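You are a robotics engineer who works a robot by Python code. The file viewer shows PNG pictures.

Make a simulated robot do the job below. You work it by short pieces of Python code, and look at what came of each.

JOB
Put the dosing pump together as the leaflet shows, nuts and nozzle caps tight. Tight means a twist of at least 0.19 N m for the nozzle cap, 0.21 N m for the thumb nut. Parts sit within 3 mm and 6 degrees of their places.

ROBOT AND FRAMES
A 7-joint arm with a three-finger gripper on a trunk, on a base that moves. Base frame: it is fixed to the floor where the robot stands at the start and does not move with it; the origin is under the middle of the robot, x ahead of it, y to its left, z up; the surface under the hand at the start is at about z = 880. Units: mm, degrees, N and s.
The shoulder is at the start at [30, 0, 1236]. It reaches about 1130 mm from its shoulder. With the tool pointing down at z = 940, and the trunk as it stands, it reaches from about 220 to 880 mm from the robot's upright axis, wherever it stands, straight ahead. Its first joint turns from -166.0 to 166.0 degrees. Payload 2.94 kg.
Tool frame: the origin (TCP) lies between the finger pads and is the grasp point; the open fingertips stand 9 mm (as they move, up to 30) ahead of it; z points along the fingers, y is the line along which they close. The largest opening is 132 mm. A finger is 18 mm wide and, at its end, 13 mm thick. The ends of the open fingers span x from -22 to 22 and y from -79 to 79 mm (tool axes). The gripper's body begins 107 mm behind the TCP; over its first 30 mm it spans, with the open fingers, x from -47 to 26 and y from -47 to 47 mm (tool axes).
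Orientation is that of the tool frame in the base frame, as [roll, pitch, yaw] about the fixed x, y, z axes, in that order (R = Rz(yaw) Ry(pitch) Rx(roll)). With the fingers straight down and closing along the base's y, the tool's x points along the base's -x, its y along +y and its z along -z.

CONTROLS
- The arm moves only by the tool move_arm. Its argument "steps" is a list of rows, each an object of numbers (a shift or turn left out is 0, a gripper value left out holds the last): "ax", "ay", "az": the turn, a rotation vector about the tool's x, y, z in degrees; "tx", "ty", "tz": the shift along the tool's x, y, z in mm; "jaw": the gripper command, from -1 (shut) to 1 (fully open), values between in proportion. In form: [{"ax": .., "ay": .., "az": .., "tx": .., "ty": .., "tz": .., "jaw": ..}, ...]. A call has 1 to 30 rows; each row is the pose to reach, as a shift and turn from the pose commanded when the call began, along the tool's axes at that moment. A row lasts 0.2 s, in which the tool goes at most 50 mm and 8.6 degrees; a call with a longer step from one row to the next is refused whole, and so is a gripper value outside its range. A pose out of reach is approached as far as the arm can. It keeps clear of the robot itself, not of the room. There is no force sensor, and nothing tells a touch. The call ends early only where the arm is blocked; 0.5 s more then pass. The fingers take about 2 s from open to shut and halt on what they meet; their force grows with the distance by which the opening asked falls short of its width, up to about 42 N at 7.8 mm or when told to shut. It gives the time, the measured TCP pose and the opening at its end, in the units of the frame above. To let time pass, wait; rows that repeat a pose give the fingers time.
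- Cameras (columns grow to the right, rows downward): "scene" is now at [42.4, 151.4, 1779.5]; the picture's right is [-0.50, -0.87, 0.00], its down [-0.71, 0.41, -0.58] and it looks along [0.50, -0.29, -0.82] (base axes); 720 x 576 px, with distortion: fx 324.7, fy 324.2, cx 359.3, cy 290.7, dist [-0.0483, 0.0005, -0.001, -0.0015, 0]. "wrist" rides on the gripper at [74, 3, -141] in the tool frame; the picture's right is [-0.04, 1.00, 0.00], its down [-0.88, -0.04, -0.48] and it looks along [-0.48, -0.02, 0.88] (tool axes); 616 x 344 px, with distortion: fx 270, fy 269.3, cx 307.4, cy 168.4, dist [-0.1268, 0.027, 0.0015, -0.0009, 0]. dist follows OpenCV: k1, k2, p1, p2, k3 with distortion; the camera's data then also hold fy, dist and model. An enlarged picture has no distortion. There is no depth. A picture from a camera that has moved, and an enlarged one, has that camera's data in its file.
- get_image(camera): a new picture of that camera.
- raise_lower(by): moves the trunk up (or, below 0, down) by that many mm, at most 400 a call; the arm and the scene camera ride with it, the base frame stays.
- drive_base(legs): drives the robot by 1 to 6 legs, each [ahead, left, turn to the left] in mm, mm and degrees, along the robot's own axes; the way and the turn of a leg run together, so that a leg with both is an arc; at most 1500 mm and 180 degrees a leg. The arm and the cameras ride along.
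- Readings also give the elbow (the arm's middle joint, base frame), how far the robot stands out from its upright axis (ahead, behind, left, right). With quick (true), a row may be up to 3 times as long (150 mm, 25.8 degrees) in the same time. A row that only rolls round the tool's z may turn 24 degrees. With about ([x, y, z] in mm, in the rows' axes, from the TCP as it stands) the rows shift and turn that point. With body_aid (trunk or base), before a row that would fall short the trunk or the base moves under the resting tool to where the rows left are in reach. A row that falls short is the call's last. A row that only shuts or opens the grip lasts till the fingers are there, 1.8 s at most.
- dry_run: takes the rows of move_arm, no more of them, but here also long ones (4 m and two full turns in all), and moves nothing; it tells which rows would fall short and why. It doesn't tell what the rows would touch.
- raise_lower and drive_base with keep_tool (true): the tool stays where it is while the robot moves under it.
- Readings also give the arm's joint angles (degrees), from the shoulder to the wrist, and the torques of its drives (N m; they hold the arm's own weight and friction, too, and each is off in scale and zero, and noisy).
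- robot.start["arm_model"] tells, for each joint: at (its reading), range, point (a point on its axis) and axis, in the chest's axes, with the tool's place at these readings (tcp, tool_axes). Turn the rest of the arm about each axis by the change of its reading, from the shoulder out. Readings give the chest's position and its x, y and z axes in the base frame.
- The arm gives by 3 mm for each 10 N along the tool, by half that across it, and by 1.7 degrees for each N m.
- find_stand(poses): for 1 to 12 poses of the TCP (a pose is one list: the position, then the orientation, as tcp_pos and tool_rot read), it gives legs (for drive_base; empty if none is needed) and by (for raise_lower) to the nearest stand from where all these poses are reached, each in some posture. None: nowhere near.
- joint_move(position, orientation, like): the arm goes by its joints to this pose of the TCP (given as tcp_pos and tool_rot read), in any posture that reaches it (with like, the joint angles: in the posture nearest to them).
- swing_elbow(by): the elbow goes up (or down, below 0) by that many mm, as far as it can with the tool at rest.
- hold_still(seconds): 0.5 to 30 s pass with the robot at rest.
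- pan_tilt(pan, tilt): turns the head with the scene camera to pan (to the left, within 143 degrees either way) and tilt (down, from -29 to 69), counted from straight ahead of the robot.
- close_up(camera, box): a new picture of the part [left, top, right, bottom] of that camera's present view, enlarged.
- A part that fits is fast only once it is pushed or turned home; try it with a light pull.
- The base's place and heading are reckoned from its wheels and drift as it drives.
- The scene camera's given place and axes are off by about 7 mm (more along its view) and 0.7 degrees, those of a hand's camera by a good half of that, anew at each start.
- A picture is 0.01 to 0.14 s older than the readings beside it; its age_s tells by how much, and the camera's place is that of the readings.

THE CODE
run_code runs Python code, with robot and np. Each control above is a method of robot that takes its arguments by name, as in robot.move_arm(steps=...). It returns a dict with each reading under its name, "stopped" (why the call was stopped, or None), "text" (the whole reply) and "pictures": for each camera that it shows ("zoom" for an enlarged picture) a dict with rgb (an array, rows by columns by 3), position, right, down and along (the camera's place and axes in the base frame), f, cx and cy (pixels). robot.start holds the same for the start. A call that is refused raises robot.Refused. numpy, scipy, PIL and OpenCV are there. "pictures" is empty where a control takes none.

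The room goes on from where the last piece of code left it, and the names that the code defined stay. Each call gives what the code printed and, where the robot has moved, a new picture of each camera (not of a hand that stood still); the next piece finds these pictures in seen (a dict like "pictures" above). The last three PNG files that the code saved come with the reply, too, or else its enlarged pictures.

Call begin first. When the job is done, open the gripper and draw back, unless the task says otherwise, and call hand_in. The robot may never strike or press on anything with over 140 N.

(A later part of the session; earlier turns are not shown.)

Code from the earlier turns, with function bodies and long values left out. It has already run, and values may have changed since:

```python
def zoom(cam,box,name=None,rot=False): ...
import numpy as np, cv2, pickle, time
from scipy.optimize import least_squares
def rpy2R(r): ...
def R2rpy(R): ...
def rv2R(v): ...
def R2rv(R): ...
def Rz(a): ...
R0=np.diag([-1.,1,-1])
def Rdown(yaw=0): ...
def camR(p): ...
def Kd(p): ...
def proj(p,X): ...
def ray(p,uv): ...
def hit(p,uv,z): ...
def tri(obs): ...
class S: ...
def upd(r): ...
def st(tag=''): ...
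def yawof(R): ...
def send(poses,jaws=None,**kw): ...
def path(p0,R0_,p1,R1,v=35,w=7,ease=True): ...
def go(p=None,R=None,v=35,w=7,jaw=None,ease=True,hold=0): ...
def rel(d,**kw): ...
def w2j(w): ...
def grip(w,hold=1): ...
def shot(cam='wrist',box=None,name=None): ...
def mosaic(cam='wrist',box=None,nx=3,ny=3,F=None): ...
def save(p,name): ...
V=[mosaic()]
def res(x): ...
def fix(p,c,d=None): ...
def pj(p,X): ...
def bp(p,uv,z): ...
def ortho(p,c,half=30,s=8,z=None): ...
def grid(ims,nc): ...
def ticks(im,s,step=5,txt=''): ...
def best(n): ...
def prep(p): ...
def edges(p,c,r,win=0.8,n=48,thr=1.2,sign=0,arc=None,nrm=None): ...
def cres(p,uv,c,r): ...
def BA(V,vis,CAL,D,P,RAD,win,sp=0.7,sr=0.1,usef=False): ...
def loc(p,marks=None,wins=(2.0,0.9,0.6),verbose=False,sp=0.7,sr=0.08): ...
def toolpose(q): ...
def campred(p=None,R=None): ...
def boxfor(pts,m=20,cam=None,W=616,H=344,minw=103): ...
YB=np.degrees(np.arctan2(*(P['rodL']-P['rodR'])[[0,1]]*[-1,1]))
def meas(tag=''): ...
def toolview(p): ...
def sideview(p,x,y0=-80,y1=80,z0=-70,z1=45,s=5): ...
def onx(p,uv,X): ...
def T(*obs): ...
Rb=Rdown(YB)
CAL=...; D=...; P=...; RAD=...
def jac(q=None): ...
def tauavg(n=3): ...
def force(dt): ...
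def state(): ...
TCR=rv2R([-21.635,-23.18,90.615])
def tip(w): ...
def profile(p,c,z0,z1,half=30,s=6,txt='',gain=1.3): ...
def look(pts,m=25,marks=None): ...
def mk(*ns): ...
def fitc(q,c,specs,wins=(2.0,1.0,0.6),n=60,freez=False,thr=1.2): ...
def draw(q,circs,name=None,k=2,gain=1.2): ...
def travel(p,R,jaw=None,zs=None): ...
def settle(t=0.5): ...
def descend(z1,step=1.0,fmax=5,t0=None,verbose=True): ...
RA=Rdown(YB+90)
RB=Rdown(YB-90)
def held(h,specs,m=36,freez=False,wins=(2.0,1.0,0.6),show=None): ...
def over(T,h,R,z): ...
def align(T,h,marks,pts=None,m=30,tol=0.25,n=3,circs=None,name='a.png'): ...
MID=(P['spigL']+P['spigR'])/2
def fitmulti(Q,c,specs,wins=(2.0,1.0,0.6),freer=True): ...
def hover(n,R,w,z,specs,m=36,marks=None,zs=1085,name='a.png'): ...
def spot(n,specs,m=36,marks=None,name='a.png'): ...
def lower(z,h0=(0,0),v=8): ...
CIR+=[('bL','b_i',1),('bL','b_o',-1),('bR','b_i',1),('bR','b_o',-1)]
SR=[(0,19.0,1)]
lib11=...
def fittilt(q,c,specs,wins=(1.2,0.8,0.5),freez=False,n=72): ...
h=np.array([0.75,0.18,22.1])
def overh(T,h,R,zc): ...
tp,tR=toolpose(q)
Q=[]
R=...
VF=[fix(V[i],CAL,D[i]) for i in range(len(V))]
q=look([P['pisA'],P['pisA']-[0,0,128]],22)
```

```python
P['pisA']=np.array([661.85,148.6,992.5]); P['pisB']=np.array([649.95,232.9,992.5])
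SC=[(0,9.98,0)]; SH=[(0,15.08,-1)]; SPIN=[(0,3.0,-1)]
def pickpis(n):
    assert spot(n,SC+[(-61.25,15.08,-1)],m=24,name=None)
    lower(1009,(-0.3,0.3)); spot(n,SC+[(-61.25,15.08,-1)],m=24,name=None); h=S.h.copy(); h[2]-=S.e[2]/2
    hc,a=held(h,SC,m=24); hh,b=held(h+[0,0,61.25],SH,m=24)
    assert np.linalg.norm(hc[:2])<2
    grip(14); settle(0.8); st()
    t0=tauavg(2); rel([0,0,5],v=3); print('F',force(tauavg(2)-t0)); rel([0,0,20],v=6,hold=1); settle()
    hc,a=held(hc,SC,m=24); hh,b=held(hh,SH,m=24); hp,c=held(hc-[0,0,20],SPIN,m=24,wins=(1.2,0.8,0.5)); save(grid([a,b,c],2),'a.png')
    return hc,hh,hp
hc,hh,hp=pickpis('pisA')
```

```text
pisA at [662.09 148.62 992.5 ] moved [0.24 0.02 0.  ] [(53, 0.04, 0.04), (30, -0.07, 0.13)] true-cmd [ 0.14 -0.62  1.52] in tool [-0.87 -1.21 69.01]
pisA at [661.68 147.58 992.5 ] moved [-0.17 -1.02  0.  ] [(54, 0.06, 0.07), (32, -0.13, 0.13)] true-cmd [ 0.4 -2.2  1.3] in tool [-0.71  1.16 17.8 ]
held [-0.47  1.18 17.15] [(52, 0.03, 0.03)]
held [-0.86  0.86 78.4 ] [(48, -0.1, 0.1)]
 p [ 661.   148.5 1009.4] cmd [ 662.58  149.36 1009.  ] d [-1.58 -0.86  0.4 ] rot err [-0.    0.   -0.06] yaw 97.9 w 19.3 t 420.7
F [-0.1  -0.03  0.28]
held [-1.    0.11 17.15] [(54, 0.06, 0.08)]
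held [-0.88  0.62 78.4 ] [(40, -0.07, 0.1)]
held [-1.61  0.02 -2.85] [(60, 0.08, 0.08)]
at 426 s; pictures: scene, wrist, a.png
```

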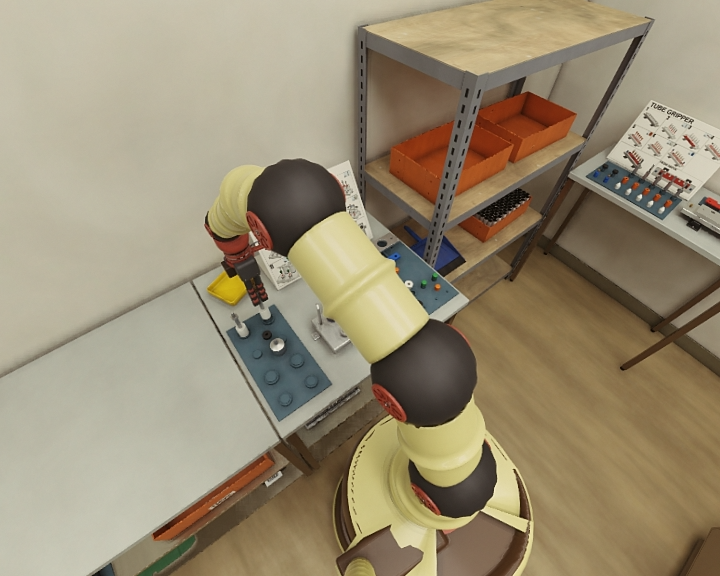

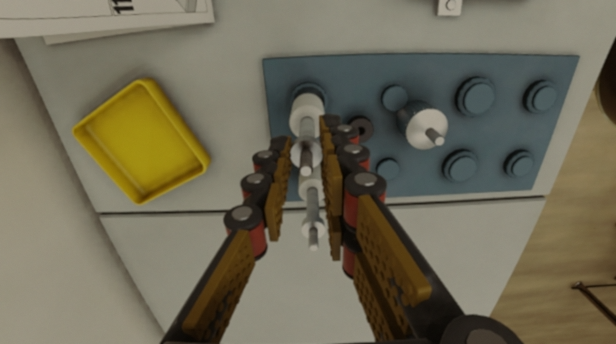

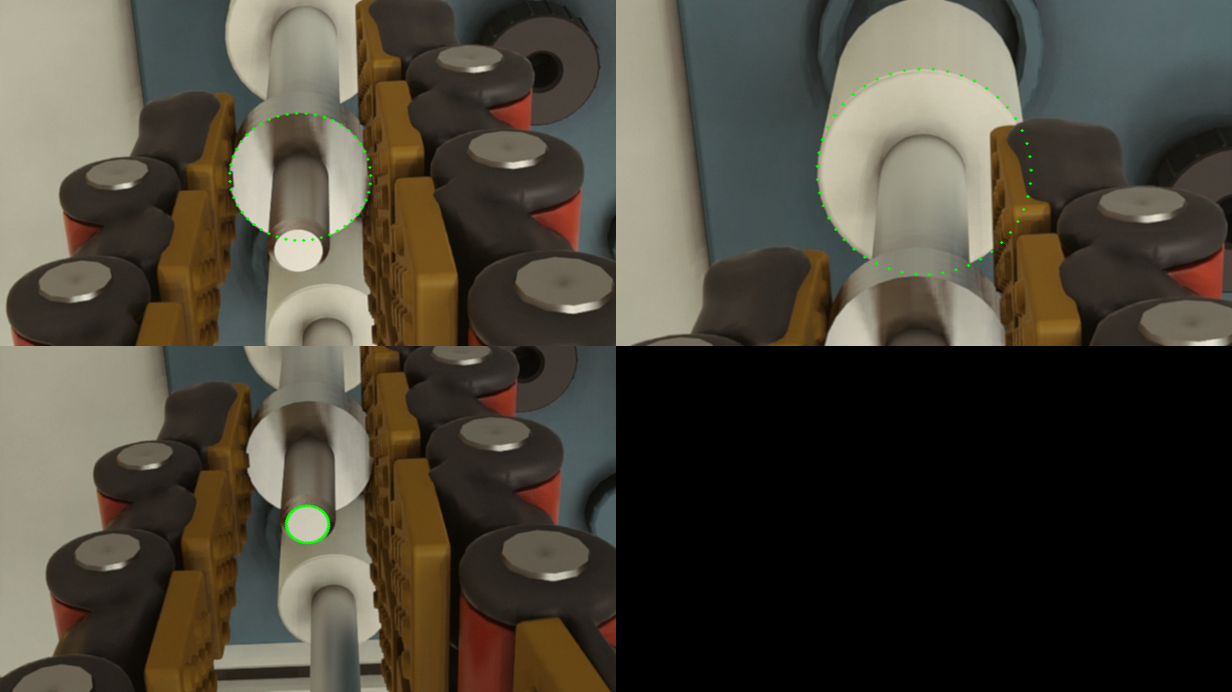

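```python
RAD['r_o']=24.93; CIR+=[('rL','r_o',1),('rR','r_o',1)]
P['bL']=np.array([557.8,-35.87,996.0]); P['bR']=np.array([567.3,-98.85,996.0])
def pisbottom(hc,hh): return hh+(hh-hc)/61.25*45.8
hb=pisbottom(hc,hh); print(hb)
travel(overh(P['bL'],hb,RA,1003),RA,zs=1175)
hc,a=held(hc,SC,m=24); hh2,b=held(hh,SH,m=24); hb2,c=held(hb-[0,0,1],[(0,15.05,0,(95,265))],m=24); save(grid([a,b,c],2),'b.png')
q=align(P['bL'],hb,mk('rR','rL','portL','portR'),[P['bL'],P['bR'],P['portR']],27,circs=[(0,15)],tol=0.45)
```

```text
[ -0.78   0.99 124.2 ]
held [-1.    0.17 17.15] [(54, 0.06, 0.09)]
held [-0.87 -0.06 78.4 ] [(30, -0.04, 0.08)]
held [  1.02   0.69 123.2 ] [(52, 0.06, 0.14)]
part at [ 557.82  -37.12 1003.44] err [-0.02  1.25] true-cmd [ 0.33 -0.92  0.44] tilt [-0.16  0.14  0.  ] marks 6
part at [ 558.03  -35.95 1004.02] err [-0.23  0.08] true-cmd [ 0.5  -0.98  1.01] tilt [-0.16  0.11  0.01] marks 6
{'portL:port_i': (34, 0.11), 'portL:port_o': (40, 0.06), 'portR:port_i': (40, 0.11), 'portR:port_o': (40, 0.07), 'rL:r_o': (19, 0.1), 'rR:r_o': (40, 0.06)}
at 434 s; pictures: scene, wrist, b.png, a.png
```

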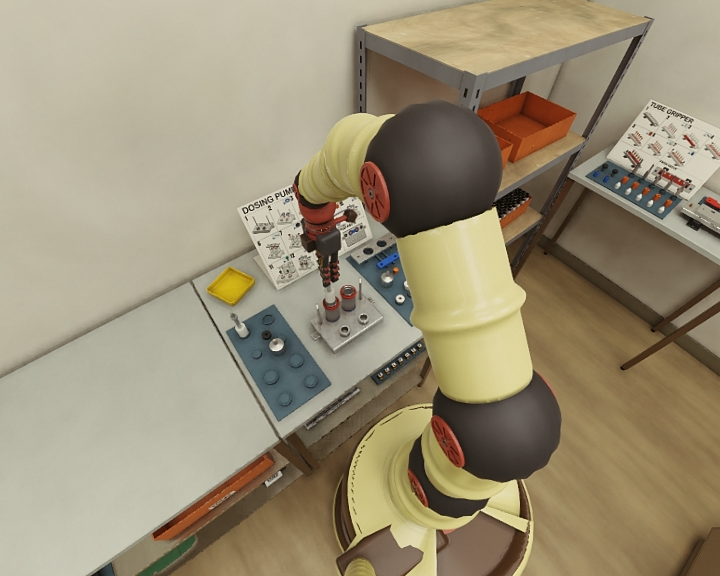

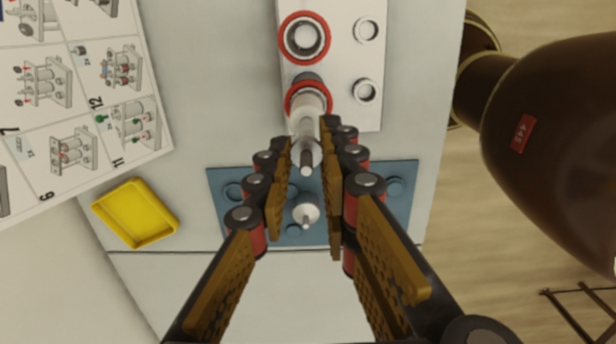

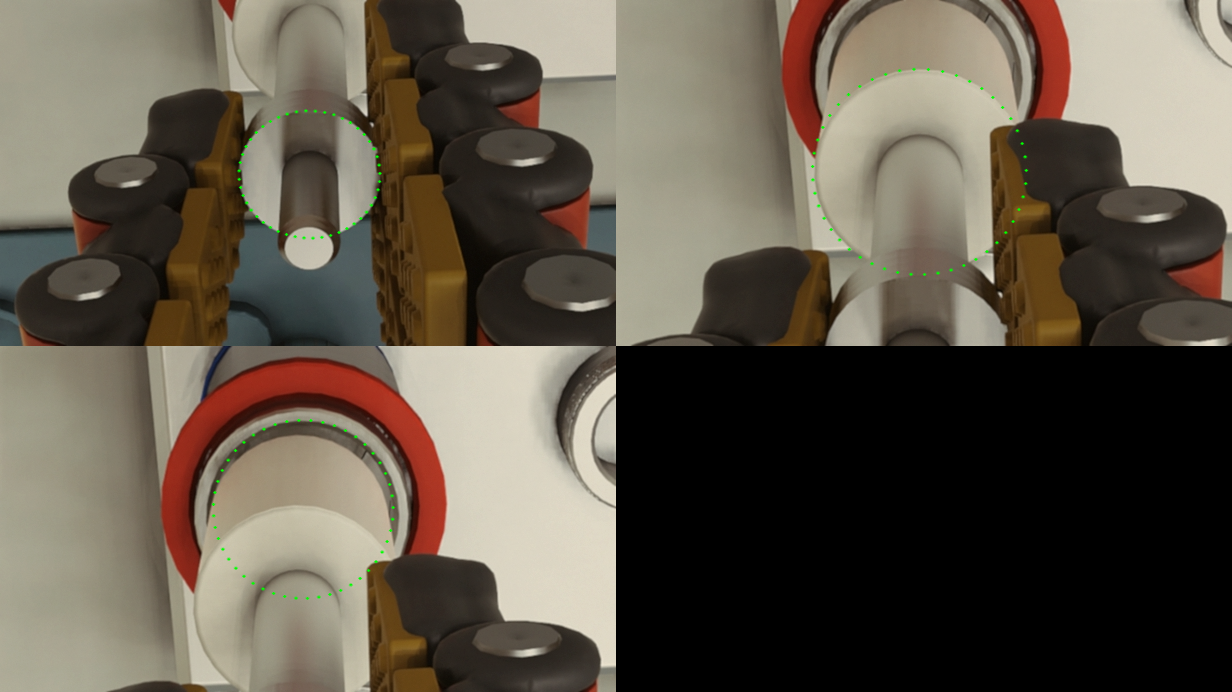

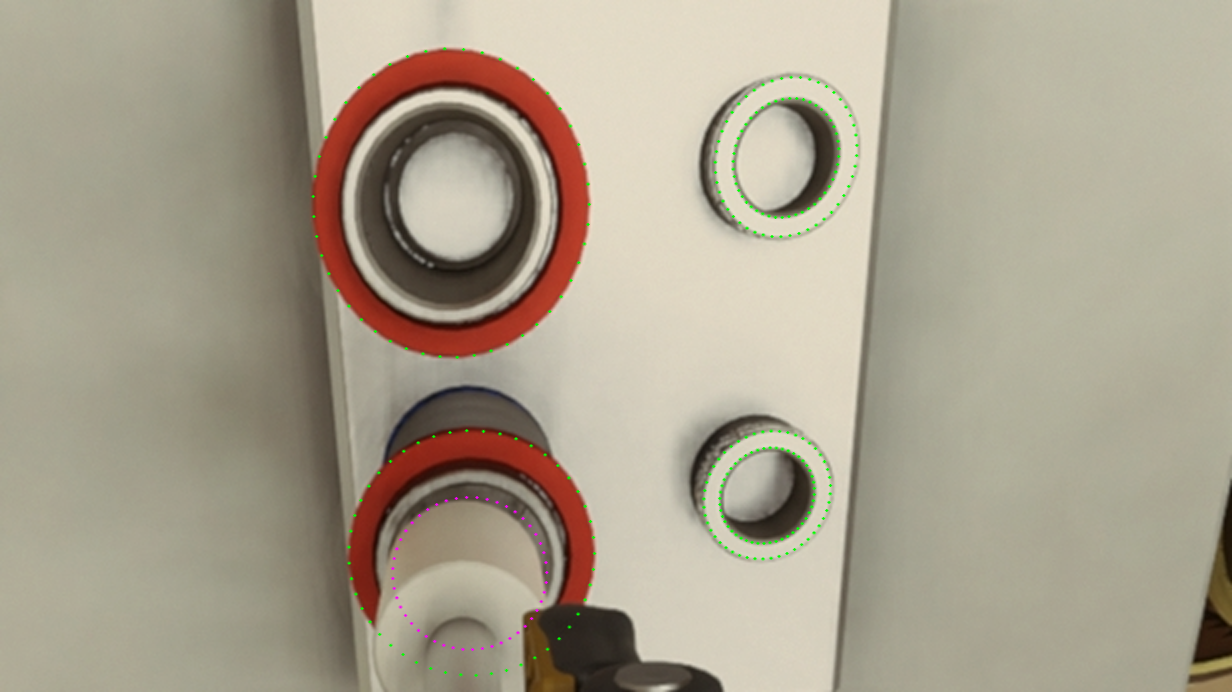

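```python
rel([0,-0.3,0])
def insert(zs,fmax=3):
    t0=tauavg(2)
    for z,step in zs:
        f=descend(z,step=step,fmax=fmax,t0=t0)
        if f[2]>fmax or S.cp[2]>z+1e-3: break
    return f
f=insert([(1110,1.5),(1056,3),(1045,1.5)])
q=look([P['bL'],P['bR'],P['portR']],27,mk('rR','rL','portL','portR')); tp,tR=toolpose(q); print(tp,tp+tR@hb); draw(q,[],'b.png',k=1); st()
```

```text
[(1125.7, 0.1, 0.0, -0.1), (1124.2, -0.0, -0.2, -0.0), (1122.7, -0.1, 0.1, -0.3), (1121.2, -0.2, 0.0, -0.3), (1119.7, 0.0, 0.1, 0.0), (1118.2, 0.1, 0.0, -0.2), (1116.7, -0.1, 0.3, -0.1), (1115.2, -0.1, 0.1, -0.2), (1113.7, -0.2, 0.3, 0.0), (1112.2, -0.1, 0.2, -0.3), (1110.7, -0.3, 0.3, 0.0), (1110.0, 0.1, 0.1, -0.4)]
[(1107.0, 0.2, 0.1, -0.2), (1104.0, -0.1, -0.1, -0.0), (1101.0, 0.1, 0.0, -0.5), (1098.0, -0.1, 0.4, -0.6), (1095.0, -0.3, 0.4, -0.6), (1092.0, 0.1, 0.2, -0.0), (1089.0, -0.2, -0.2, 0.2), (1086.0, 0.3, -0.2, -1.0), (1083.0, 0.2, -0.0, -0.2), (1080.0, -0.1, -0.1, -0.6), (1077.0, 0.1, -0.3, -0.5), (1074.0, 0.5, 0.1, -0.5), (1071.0, 0.3, 0.1, -0.5), (1068.0, 0.6, 0.2, -1.0), (1065.0, 0.7, 0.2, -1.1), (1062.0, 0.1, -0.1, -1.0), (1059.0, 0.6, -0.0, -1.3), (1056.0, 0.3, 0.3, -1.2)]
[(1054.5, 0.6, -0.2, -1.7), (1053.0, 0.4, 0.0, -1.1), (1051.5, 0.6, -0.0, -1.4), (1050.0, -0.1, 0.6, -1.4), (1048.5, 0.8, 0.8, -1.7), (1047.0, 0.7, -0.2, -1.9), (1045.5, -0.7, 0.5, 2.6), (1045.0, -0.6, 0.6, 4.8)]
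[ 560.14  -37.11 1048.35] [558.73 -36.7  924.15]
 p [ 558.3  -36.9 1046.8] cmd [ 558.87  -35.55 1045.  ] d [-0.57 -1.35  1.8 ] rot err [-0.23  0.17 -0.06] yaw 97.9 w 19.3 t 474.5
at 475 s; pictures: scene, wrist, b.png
```

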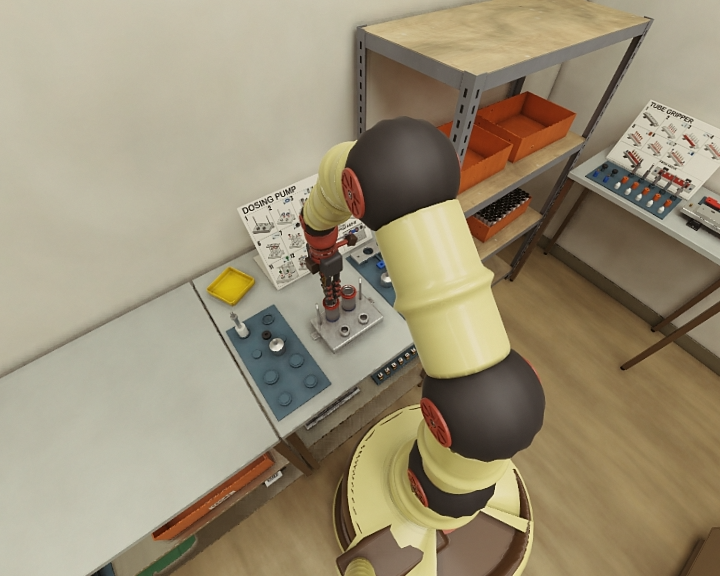

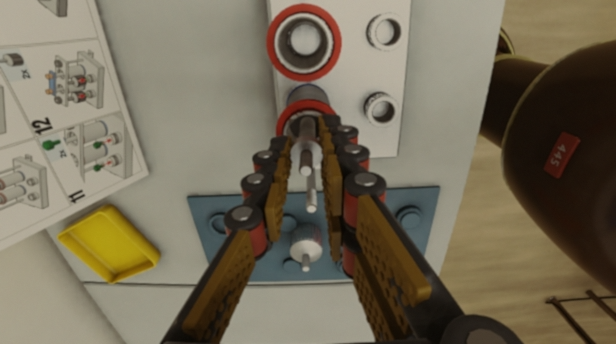

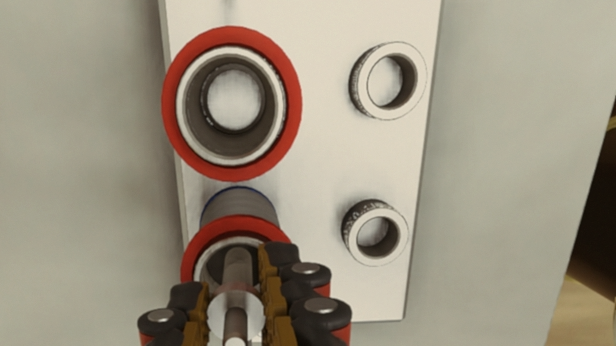

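```python
rel([-1.0,0.3,2]); grip(36); settle(0.6); rel([0,0,25],v=8); rel([0,0,35],v=15,hold=1); settle()
q=look([P['bL']+[0,0,36],P['bR'],P['portR']],27,mk('rR','rL','portL','portR')); c,info=fitc(q,[*P['bL'][:2],1031.5],SC); print('collar',c,info); draw(q,[(c,10)],'b.png',k=1)
ok=hover('pisB',RA,40,1060,SC,m=24,zs=1110,name=None); assert ok
hc,hh,hp=pickpis('pisB'); hb=pisbottom(hc,hh); print(hb)
```

```text
collar [ 558.67  -35.91 1031.5 ] [(50, 0.1, 0.12)]
pisB at [649.72 232.16 992.5 ] moved [-0.23 -0.74  0.  ] [(53, 0.01, 0.02)] true-cmd [-0.22 -1.05  0.95] in tool [-0.52 -0.19 68.44]
pisB at [649.72 232.15 992.5 ] moved [-0.23 -0.75  0.  ] [(53, 0.01, 0.02), (32, -0.11, 0.21)] true-cmd [-0.22 -1.05  0.95] in tool [-0.51 -0.19 68.44]
pisB at [650.69 232.17 992.5 ] moved [ 0.74 -0.73  0.  ] [(55, 0.01, 0.04), (29, -0.09, 0.1)] true-cmd [ 0.2  -2.15 -0.71] in tool [-1.16 -0.27 15.79]
held [-1.35 -0.31 16.14] [(53, 0.05, 0.05)]
held [-1.55 -0.43 77.39] [(47, -0.09, 0.1)]
 p [ 649.3  231.6 1008.9] cmd [ 650.41  233.18 1009.  ] d [-1.11 -1.58 -0.1 ] rot err [-0.42  0.14 -0.16] yaw 97.8 w 18.8 t 492.0
F [ 0.12 -0.03  0.25]
held [-0.52  0.22 16.14] [(53, 0.05, 0.08)]
held [-0.87  0.06 77.39] [(41, -0.07, 0.1)]
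held [-0.96  0.36 -3.86] [(60, 0.06, 0.06)]
[ -1.13  -0.06 123.19]
at 498 s; pictures: scene, wrist, b.png, a.png
```

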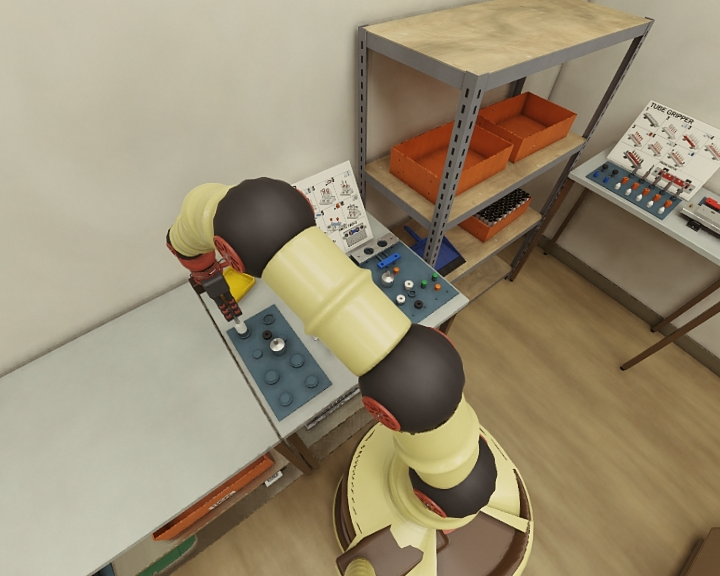

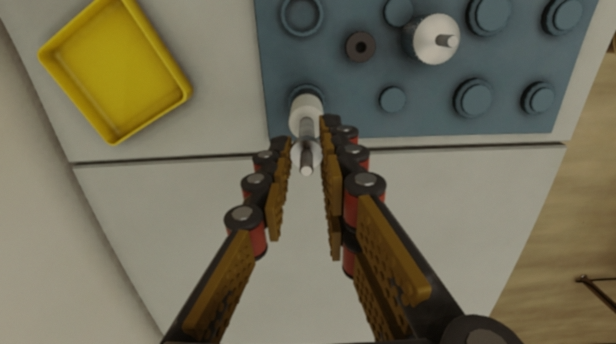

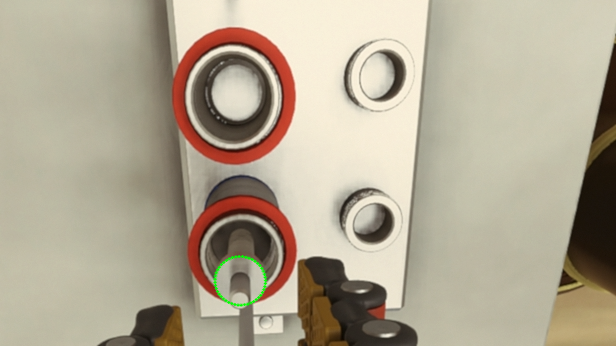

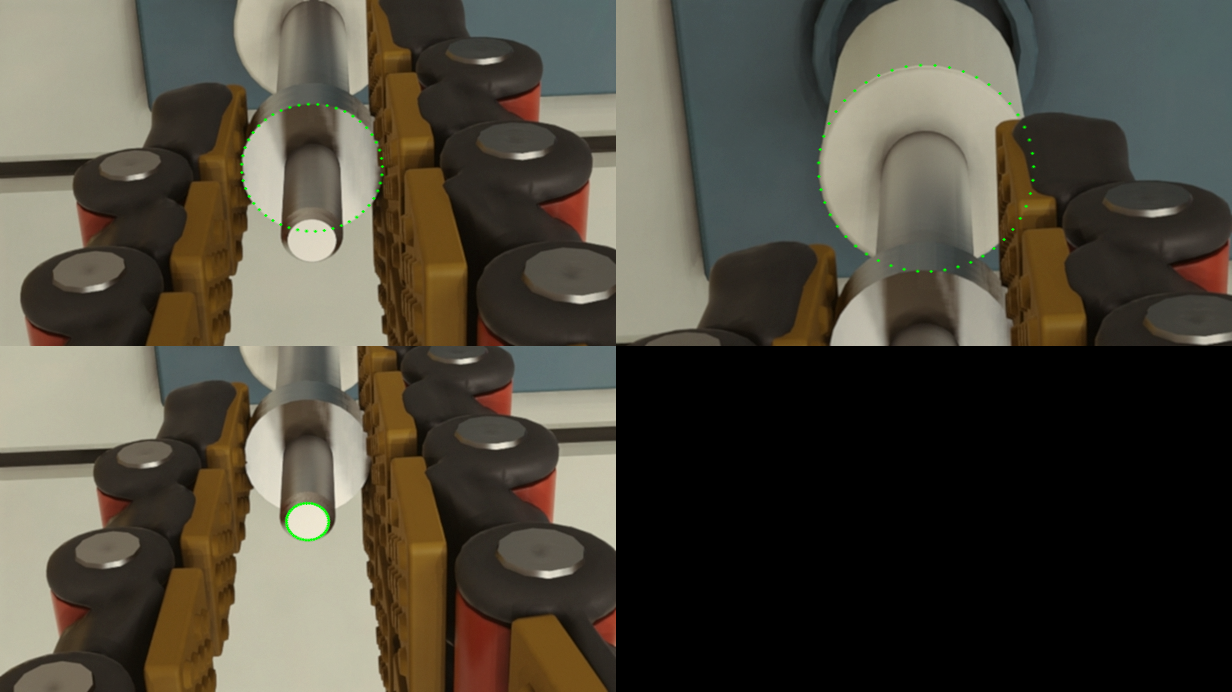

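```python
hb=hb+[-0.2,0,0]
travel(overh(P['bR'],hb,RB,1003),RB,zs=1205)
hc2,a=held(hc,SC,m=24); assert np.linalg.norm(hc2-hc)<0.5
q=align(P['bR'],hb,mk('rR','rL','portL','portR'),[P['bL'],P['bR'],P['portL']],27,circs=[(0,15)],tol=0.45)
f=insert([(1110,1.5),(1055,3),(1043,1.5)])
q=look([P['bL'],P['bR'],P['portL']],27,mk('rR','rL','portL','portR')); tp,tR=toolpose(q); print(tp,tp+tR@hb,tp+tR@hc); draw(q,[],'b.png',k=1); st()
```

```text
held [-0.57  0.26 16.14] [(52, 0.08, 0.1)]
part at [ 568.07  -99.42 1002.81] err [-0.77  0.57] true-cmd [ 0.73 -0.51 -0.19] tilt [-0.03 -0.01  0.42] marks 6
part at [ 567.45  -98.31 1003.54] err [-0.15 -0.54] true-cmd [ 1.   -0.04  0.54] tilt [0.01 0.04 0.44] marks 6
part at [ 566.66  -99.28 1003.63] err [0.64 0.43] true-cmd [ 0.15 -0.37  0.63] tilt [-0.04 -0.06  0.44] marks 6
{'portL:port_i': (31, 0.09), 'portL:port_o': (40, 0.05), 'portR:port_i': (33, 0.1), 'portR:port_o': (40, 0.09), 'rL:r_o': (40, 0.14), 'rR:r_o': (20, 0.25)}
[(1124.7, -0.0, -0.1, -0.0), (1123.2, 0.2, 0.1, -0.5), (1121.7, 0.2, -0.1, -0.6), (1120.2, -0.1, -0.0, -0.0), (1118.7, 0.2, 0.2, -0.3), (1117.2, 0.4, -0.1, -0.8), (1115.7, 0.3, -0.2, -0.8), (1114.2, 0.0, 0.5, 0.3), (1112.7, 0.3, -0.1, -0.4), (1111.2, 0.3, -0.1, -0.8), (1110.0, 0.4, -0.1, -0.7)]
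[(1107.0, 0.5, -0.2, -0.3), (1104.0, 1.2, -0.3, -0.7), (1101.0, 0.8, -0.3, -0.6), (1098.0, 0.9, -0.2, -0.8), (1095.0, 0.5, -0.0, -0.8), (1092.0, 1.0, 0.3, -0.5), (1089.0, 1.0, 0.3, -0.8), (1086.0, 0.8, -0.4, -1.0), (1083.0, 0.6, -0.1, -0.8), (1080.0, 0.4, 0.0, -0.8), (1077.0, 0.6, -0.0, -0.7), (1074.0, 0.2, -0.0, -0.9), (1071.0, 0.1, -0.1, -1.3), (1068.0, -0.2, -0.5, -1.5), (1065.0, -0.1, -0.7, -1.8), (1062.0, 0.2, -0.5, -1.1), (1059.0, 0.8, -0.2, -1.2), (1056.0, 0.8, -0.0, -1.2), (1055.0, 1.0, 0.1, -1.3)]
[(1053.5, 0.6, 0.1, -1.2), (1052.0, 0.9, -0.3, -1.6), (1050.5, 0.8, 0.2, -1.6), (1049.0, 1.0, -0.6, -1.7), (1047.5, 1.9, -0.7, -1.9), (1046.0, 0.9, -0.4, 1.5), (1044.5, -0.1, -1.1, 4.5)]
[ 566.65  -96.69 1047.54] [567.42 -98.62 924.35] [ 567.02  -97.26 1031.4 ]
 p [ 564.5  -97.3 1047.9] cmd [ 566.26  -97.5  1044.5 ] d [-1.76  0.2   3.4 ] rot err [-0.27 -0.24 -0.26] yaw -82.3 w 18.8 t 551.6
at 552 s; pictures: scene, wrist, a.png, b.png
```

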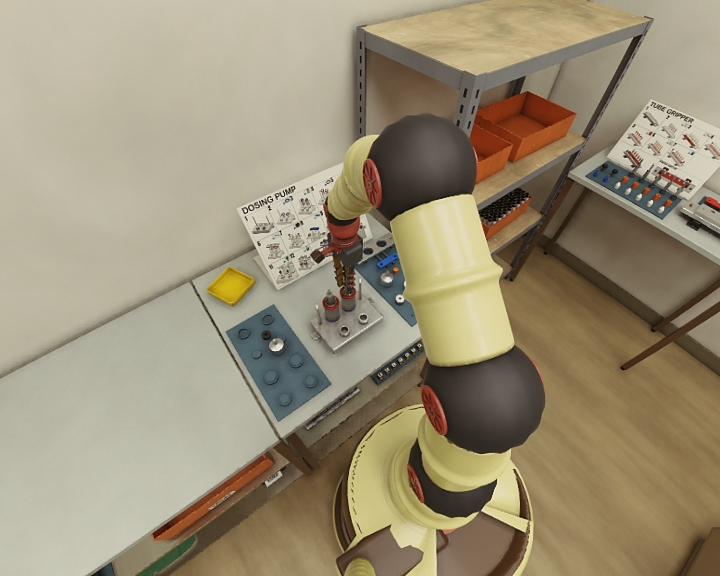

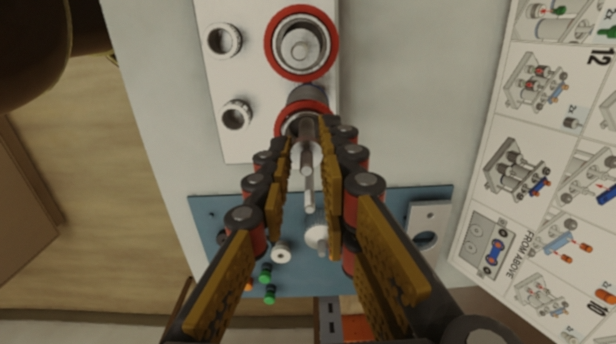

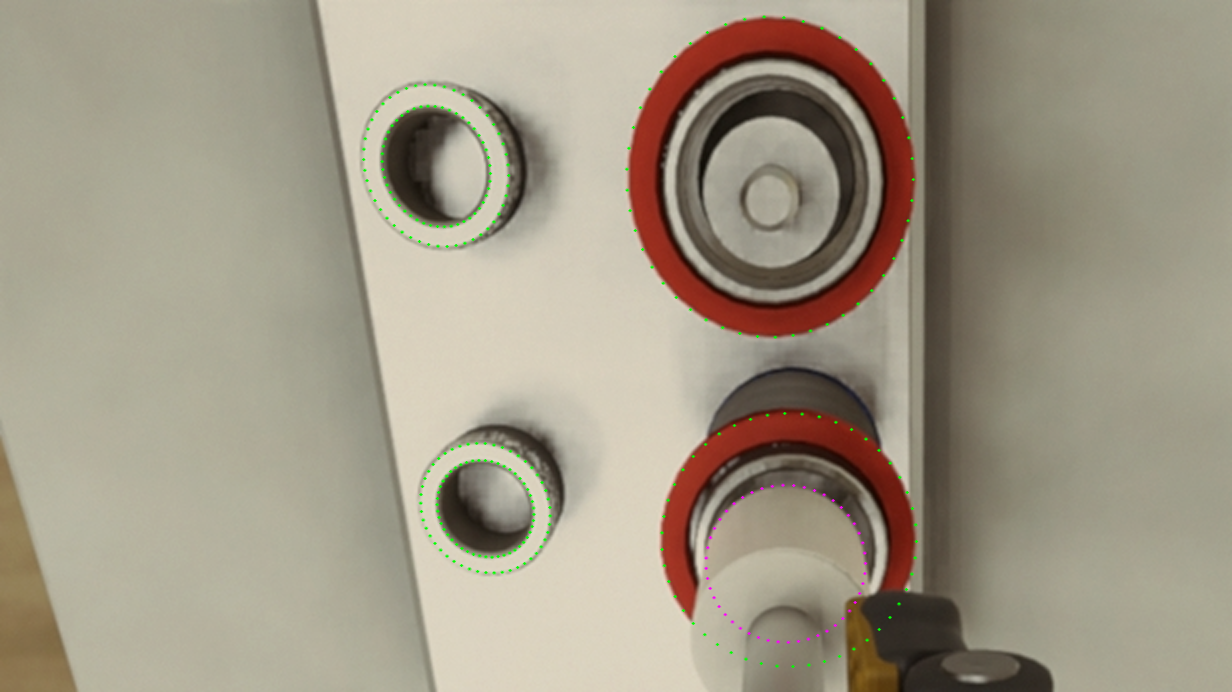

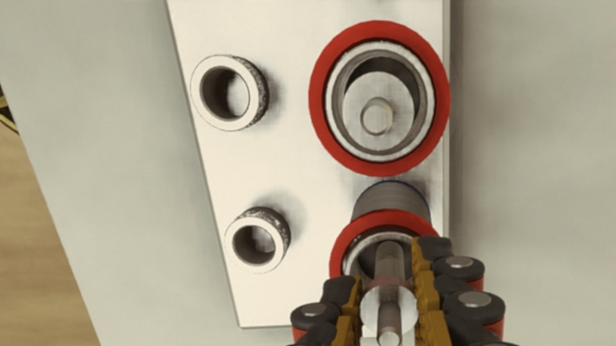

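```python
rel([0.7,-1.0,2.5]); grip(36); settle(0.6); rel([0,0,25],v=8); rel([0,0,35],v=15,hold=1); settle()
q=look([P['bR']+[0,0,36],P['bL']+[0,0,36],P['portL'],P['portR']],20,mk('rR','rL','portL','portR')); cs=[]
for n in('bL','bR'):
    c,info=fitc(q,[*P[n][:2],1031.5],SC); print('collar',c,info); cs.append((c,10))
draw(q,cs,'b.png',k=1)
PC=(P['plL']+P['plR'])/2; YP=np.degrees(np.arctan2(*(P['plL']-P['plR'])[[0,1]]*[-1,1])); print(PC,YP)
RP=Rdown(YP-90)
travel([PC[0]-8,PC[1],1000],RP,jaw=w2j(66),zs=1115); settle(); st(); print(S.q)
q=look([P['plL'],P['plR'],P['yokeL'],P['yokeR']],22,mk('plL','plR','bigL','bigR','yokeL','yokeR')); print(toolpose(q)[0]-S.cp,q['fit'])
draw(q,[(P[n],RAD[k],0) for n,k,s in mk('plL','plR','bigL','bigR','yokeL','yokeR')],'a.png');
```

```text
collar [ 558.69  -35.75 1031.5 ] [(60, 0.13, 0.13)]
collar [ 566.94  -98.41 1031.5 ] [(50, 0.1, 0.1)]
[ 754.14 -308.91  905.9 ] 7.884294304725101
 p [ 746.5 -308.6 1002.3] cmd [ 746.14 -308.91 1000.  ] d [0.36 0.31 2.3 ] rot err [-0.1  -0.01 -0.08] yaw -82.2 w 65.6 t 564.2
[23.3 49.4 18.4 51.8  0.  59.9 58.9]
[2.34 0.72 2.14] {'bigL:big': (40, 0.22), 'bigR:big': (39, 0.35), 'plL:pl': (40, 0.06), 'plR:pl': (40, 0.21), 'yokeL:yoke': (40, 0.07), 'yokeR:yoke': (16, 0.3)}
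at 564 s; pictures: scene, wrist, b.png, a.png
```

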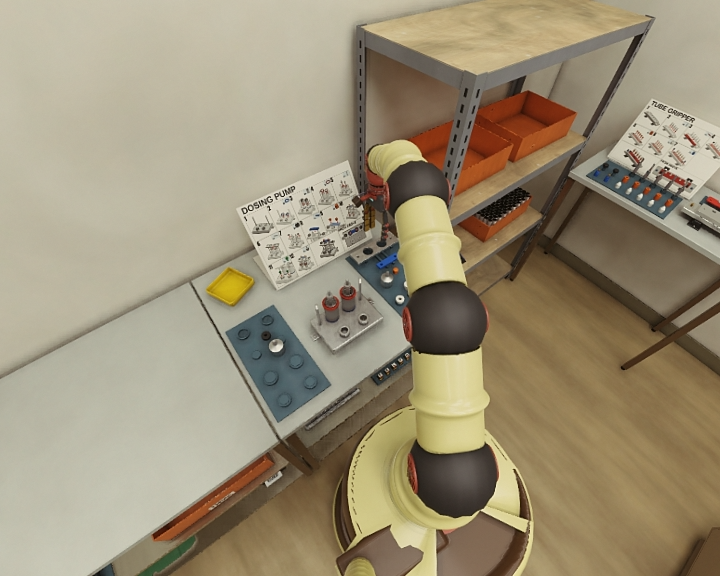

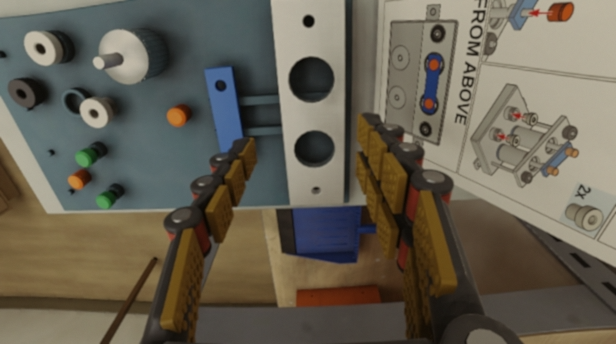

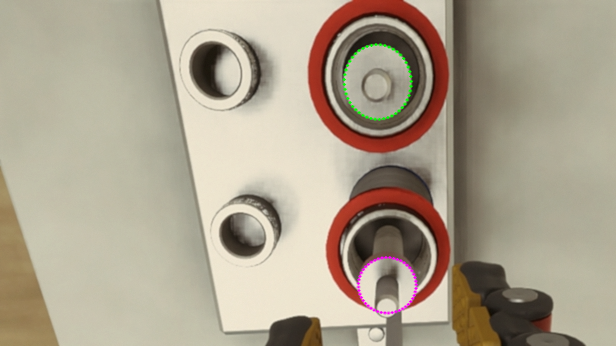

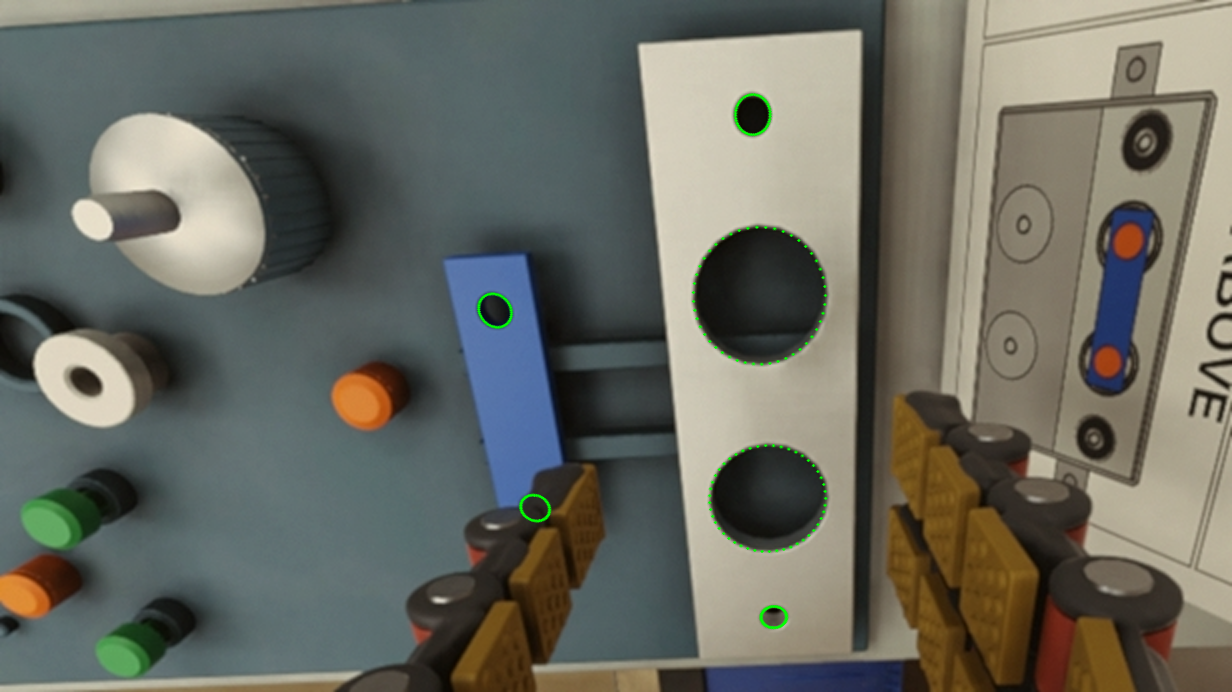

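```python
cs=bp(q,np.array([(640,44),(861,31),(851,655),(699,658)])/2,906.5); print(cs,np.linalg.norm(cs[0]-cs[1]),np.linalg.norm(cs[1]-cs[2]))
MP=mk('plL','plR','bigL','bigR')
e=toolpose(q)[0]-S.cp
go([PC[0]-e[0],PC[1]-e[1],945],v=12,hold=1); settle()
q=look([P['plL'],P['plR']],16,MP); tp,tR=toolpose(q); print(tp-S.cp,tR.T@(PC-tp),yawof(tR),q['fit'])
e=tp-S.cp; go([PC[0]-e[0],PC[1]-e[1],945]); go([S.cp[0],S.cp[1],931-e[2]],v=5)
f=descend(925.2-e[2],step=1.5,fmax=2.5)
q=look([P['plL'],P['plR']],16,MP); tp,tR=toolpose(q); print(tp,tp-S.cp,tR.T@(PC-tp),yawof(tR),q['fit'])
draw(q,[(P[n],RAD[k],0) for n,k,s in MP],'a.png'); shot('scene',[345,215,425,279],'b.png');
```

```text
[[ 714.13 -218.86  906.5 ]
 [ 768.88 -211.35  906.5 ]
 [ 795.11 -400.2   906.5 ]
 [ 739.6  -406.52  906.5 ]] 55.25511374730882 190.66536509516158
[ 1.28 -0.71  0.88] [ 1.38  1.21 39.97] -82.19697920470333 {'bigL:big': (40, 0.15), 'bigR:big': (38, 0.25), 'plL:pl': (40, 0.12), 'plR:pl': (40, 0.15)}
[(928.6, 0.2, -0.1, -0.1), (927.1, 0.2, -0.2, 0.1), (925.6, 0.1, -0.0, -0.2), (924.3, -0.1, -0.1, -0.0)]
[ 755.05 -309.67  924.29] [ 2.18 -1.46 -0.04] [ 0.92 -0.83 18.38] -82.20697681708015 {'bigL:big': (40, 0.15), 'bigR:big': (38, 0.22), 'plL:pl': (37, 0.12), 'plR:pl': (40, 0.17)}
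at 574 s; pictures: scene, wrist, a.png, b.png
```

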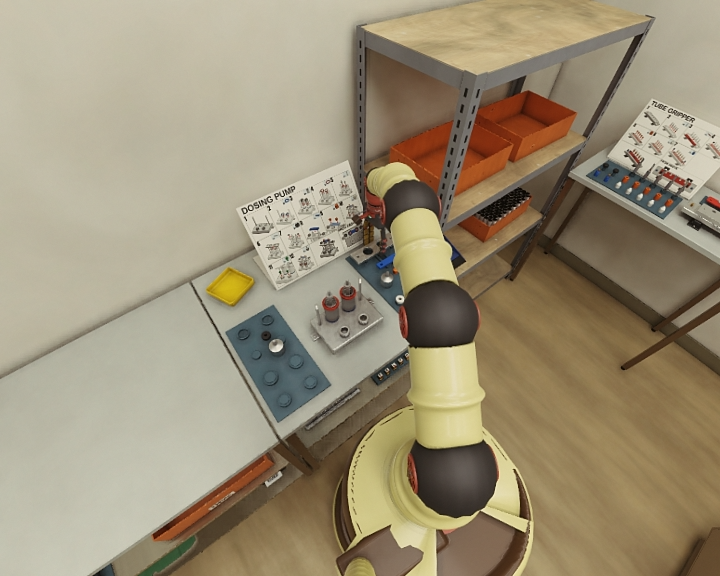

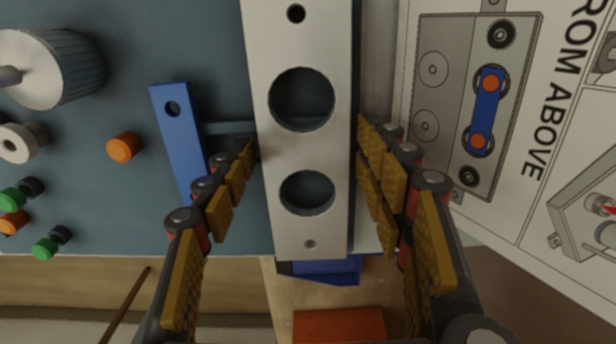

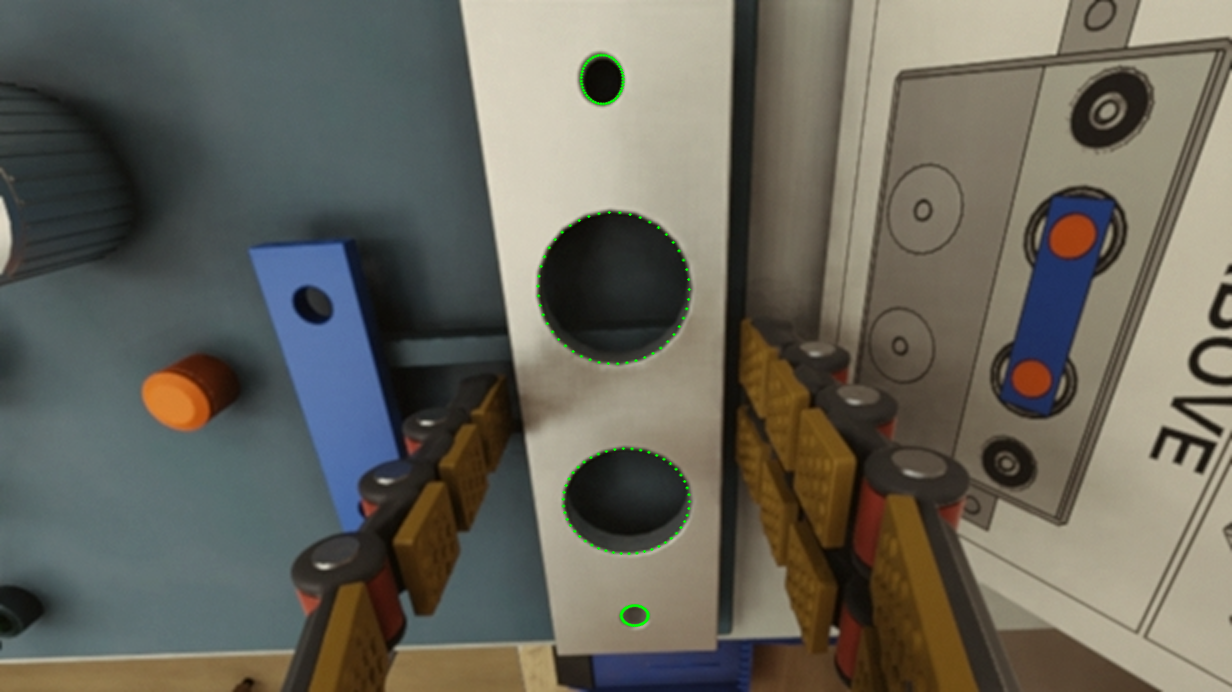

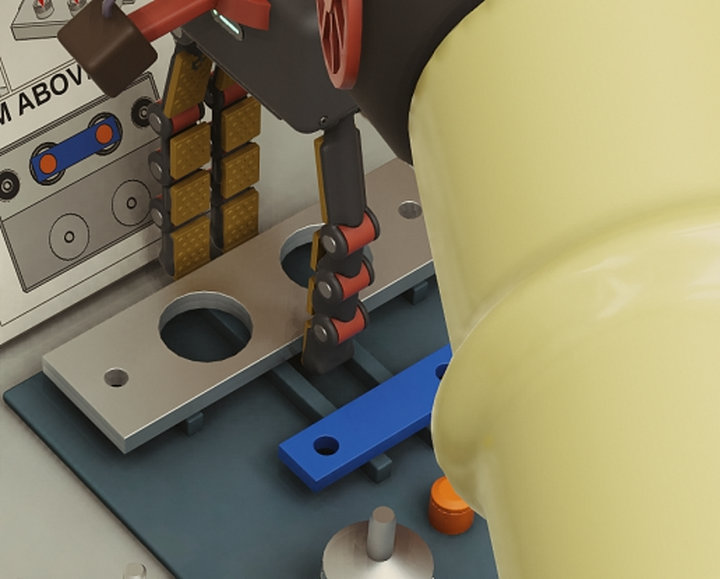

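```python
rel([-1.0,0.6,0.3]); t0=tauavg(2)
grip(47.5); settle(0.8); st(); print(force(tauavg(1)-t0))
def heldplate(x0,offs,rads,show=None,m=14,fz=0.3):
    """x0=(cx,cy,cz,rx,ry,rz) in the level tool world; holes along x"""
    cam=campred(np.zeros(3),R0); x=np.array(x0,float)
    pts=lambda x:[x[:3]+rv2R(x[3:])@np.array([o,0,0]) for o in offs]
    qs=[]
    for pp,r in zip(pts(x),rads):
        v=shot('wrist',boxfor([pp],r+5,cam)); q=dict(v); q.update({k:cam[k] for k in('position','right','down','along')}); qs.append(prep(q))
    for win in (1.5,0.8,0.5):
        N=rv2R(x[3:]); E=[]
        for i,(q,pp,r) in enumerate(zip(qs,pts(x),rads)):
            e=edges(q,pp,r,win,n=48,sign=1,nrm=N)
            if len(e)>5: E.append((i,np.c_[(e-[q['cx'],q['cy']])/q['f'],np.ones(len(e))]@TCR.T@R0.T))
        def f(x):
            N=rv2R(x[3:]); o=[]; ps=pts(x)
            for i,v in E:
                t=((ps[i]-cam['position'])@N[:,2])/(v@N[:,2]); o.append(np.linalg.norm(cam['position']+v*t[:,None]-ps[i],axis=1)-rads[i])
            return np.concatenate(o+[[(x[2]-x0[2])*fz],(x[3:5]-x0[3:5])*0.05])
        s=least_squares(f,x,loss='cauchy',f_scale=win/4); x=s.x
    print('heldplate',x,'res',np.median(abs(s.fun)),[len(v) for i,v in E])
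    if show: save(grid([draw(q,[(pp,r)],k=1) for q,pp,r in zip(qs,pts(x),rads)],2),show)
    return x
OFP=[-78.1,-32,32,78.1]; RDP=[4.56,19.2,19.2,4.56]
x0=heldplate([0,0.2,-18.6,0,0,0],OFP,RDP,'b.png')
rel([0,0,6],v=2); rel([0,0,20],v=6,hold=1); settle(); print(force(tauavg(1)-t0)); st()
xp=heldplate(x0,OFP,RDP,'a.png')
```

```text
p [ 752.2 -309.1  924.9] cmd [ 751.86 -307.6   924.62] d [ 0.34 -1.5   0.28] rot err [-0.    0.   -0.18] yaw -82.3 w 55.6 t 577.9
[-0.37  0.51  0.66]
heldplate [ -0.07  -0.21 -19.53  -0.2   -0.66  -0.14] res 0.12173030739773205 [48, 39, 46, 26]
[-0.15 -0.07 -2.2 ]
 p [ 753.1 -307.9  951.5] cmd [ 751.86 -307.6   950.62] d [ 1.24 -0.3   0.88] rot err [-0.01  0.1  -0.08] yaw -82.2 w 55.6 t 582.5
heldplate [  0.05  -0.1  -19.47  -1.06  -0.52  -0.11] res 0.09753508321151116 [48, 35, 44, 25]
at 583 s; pictures: scene, wrist, b.png, a.png
```

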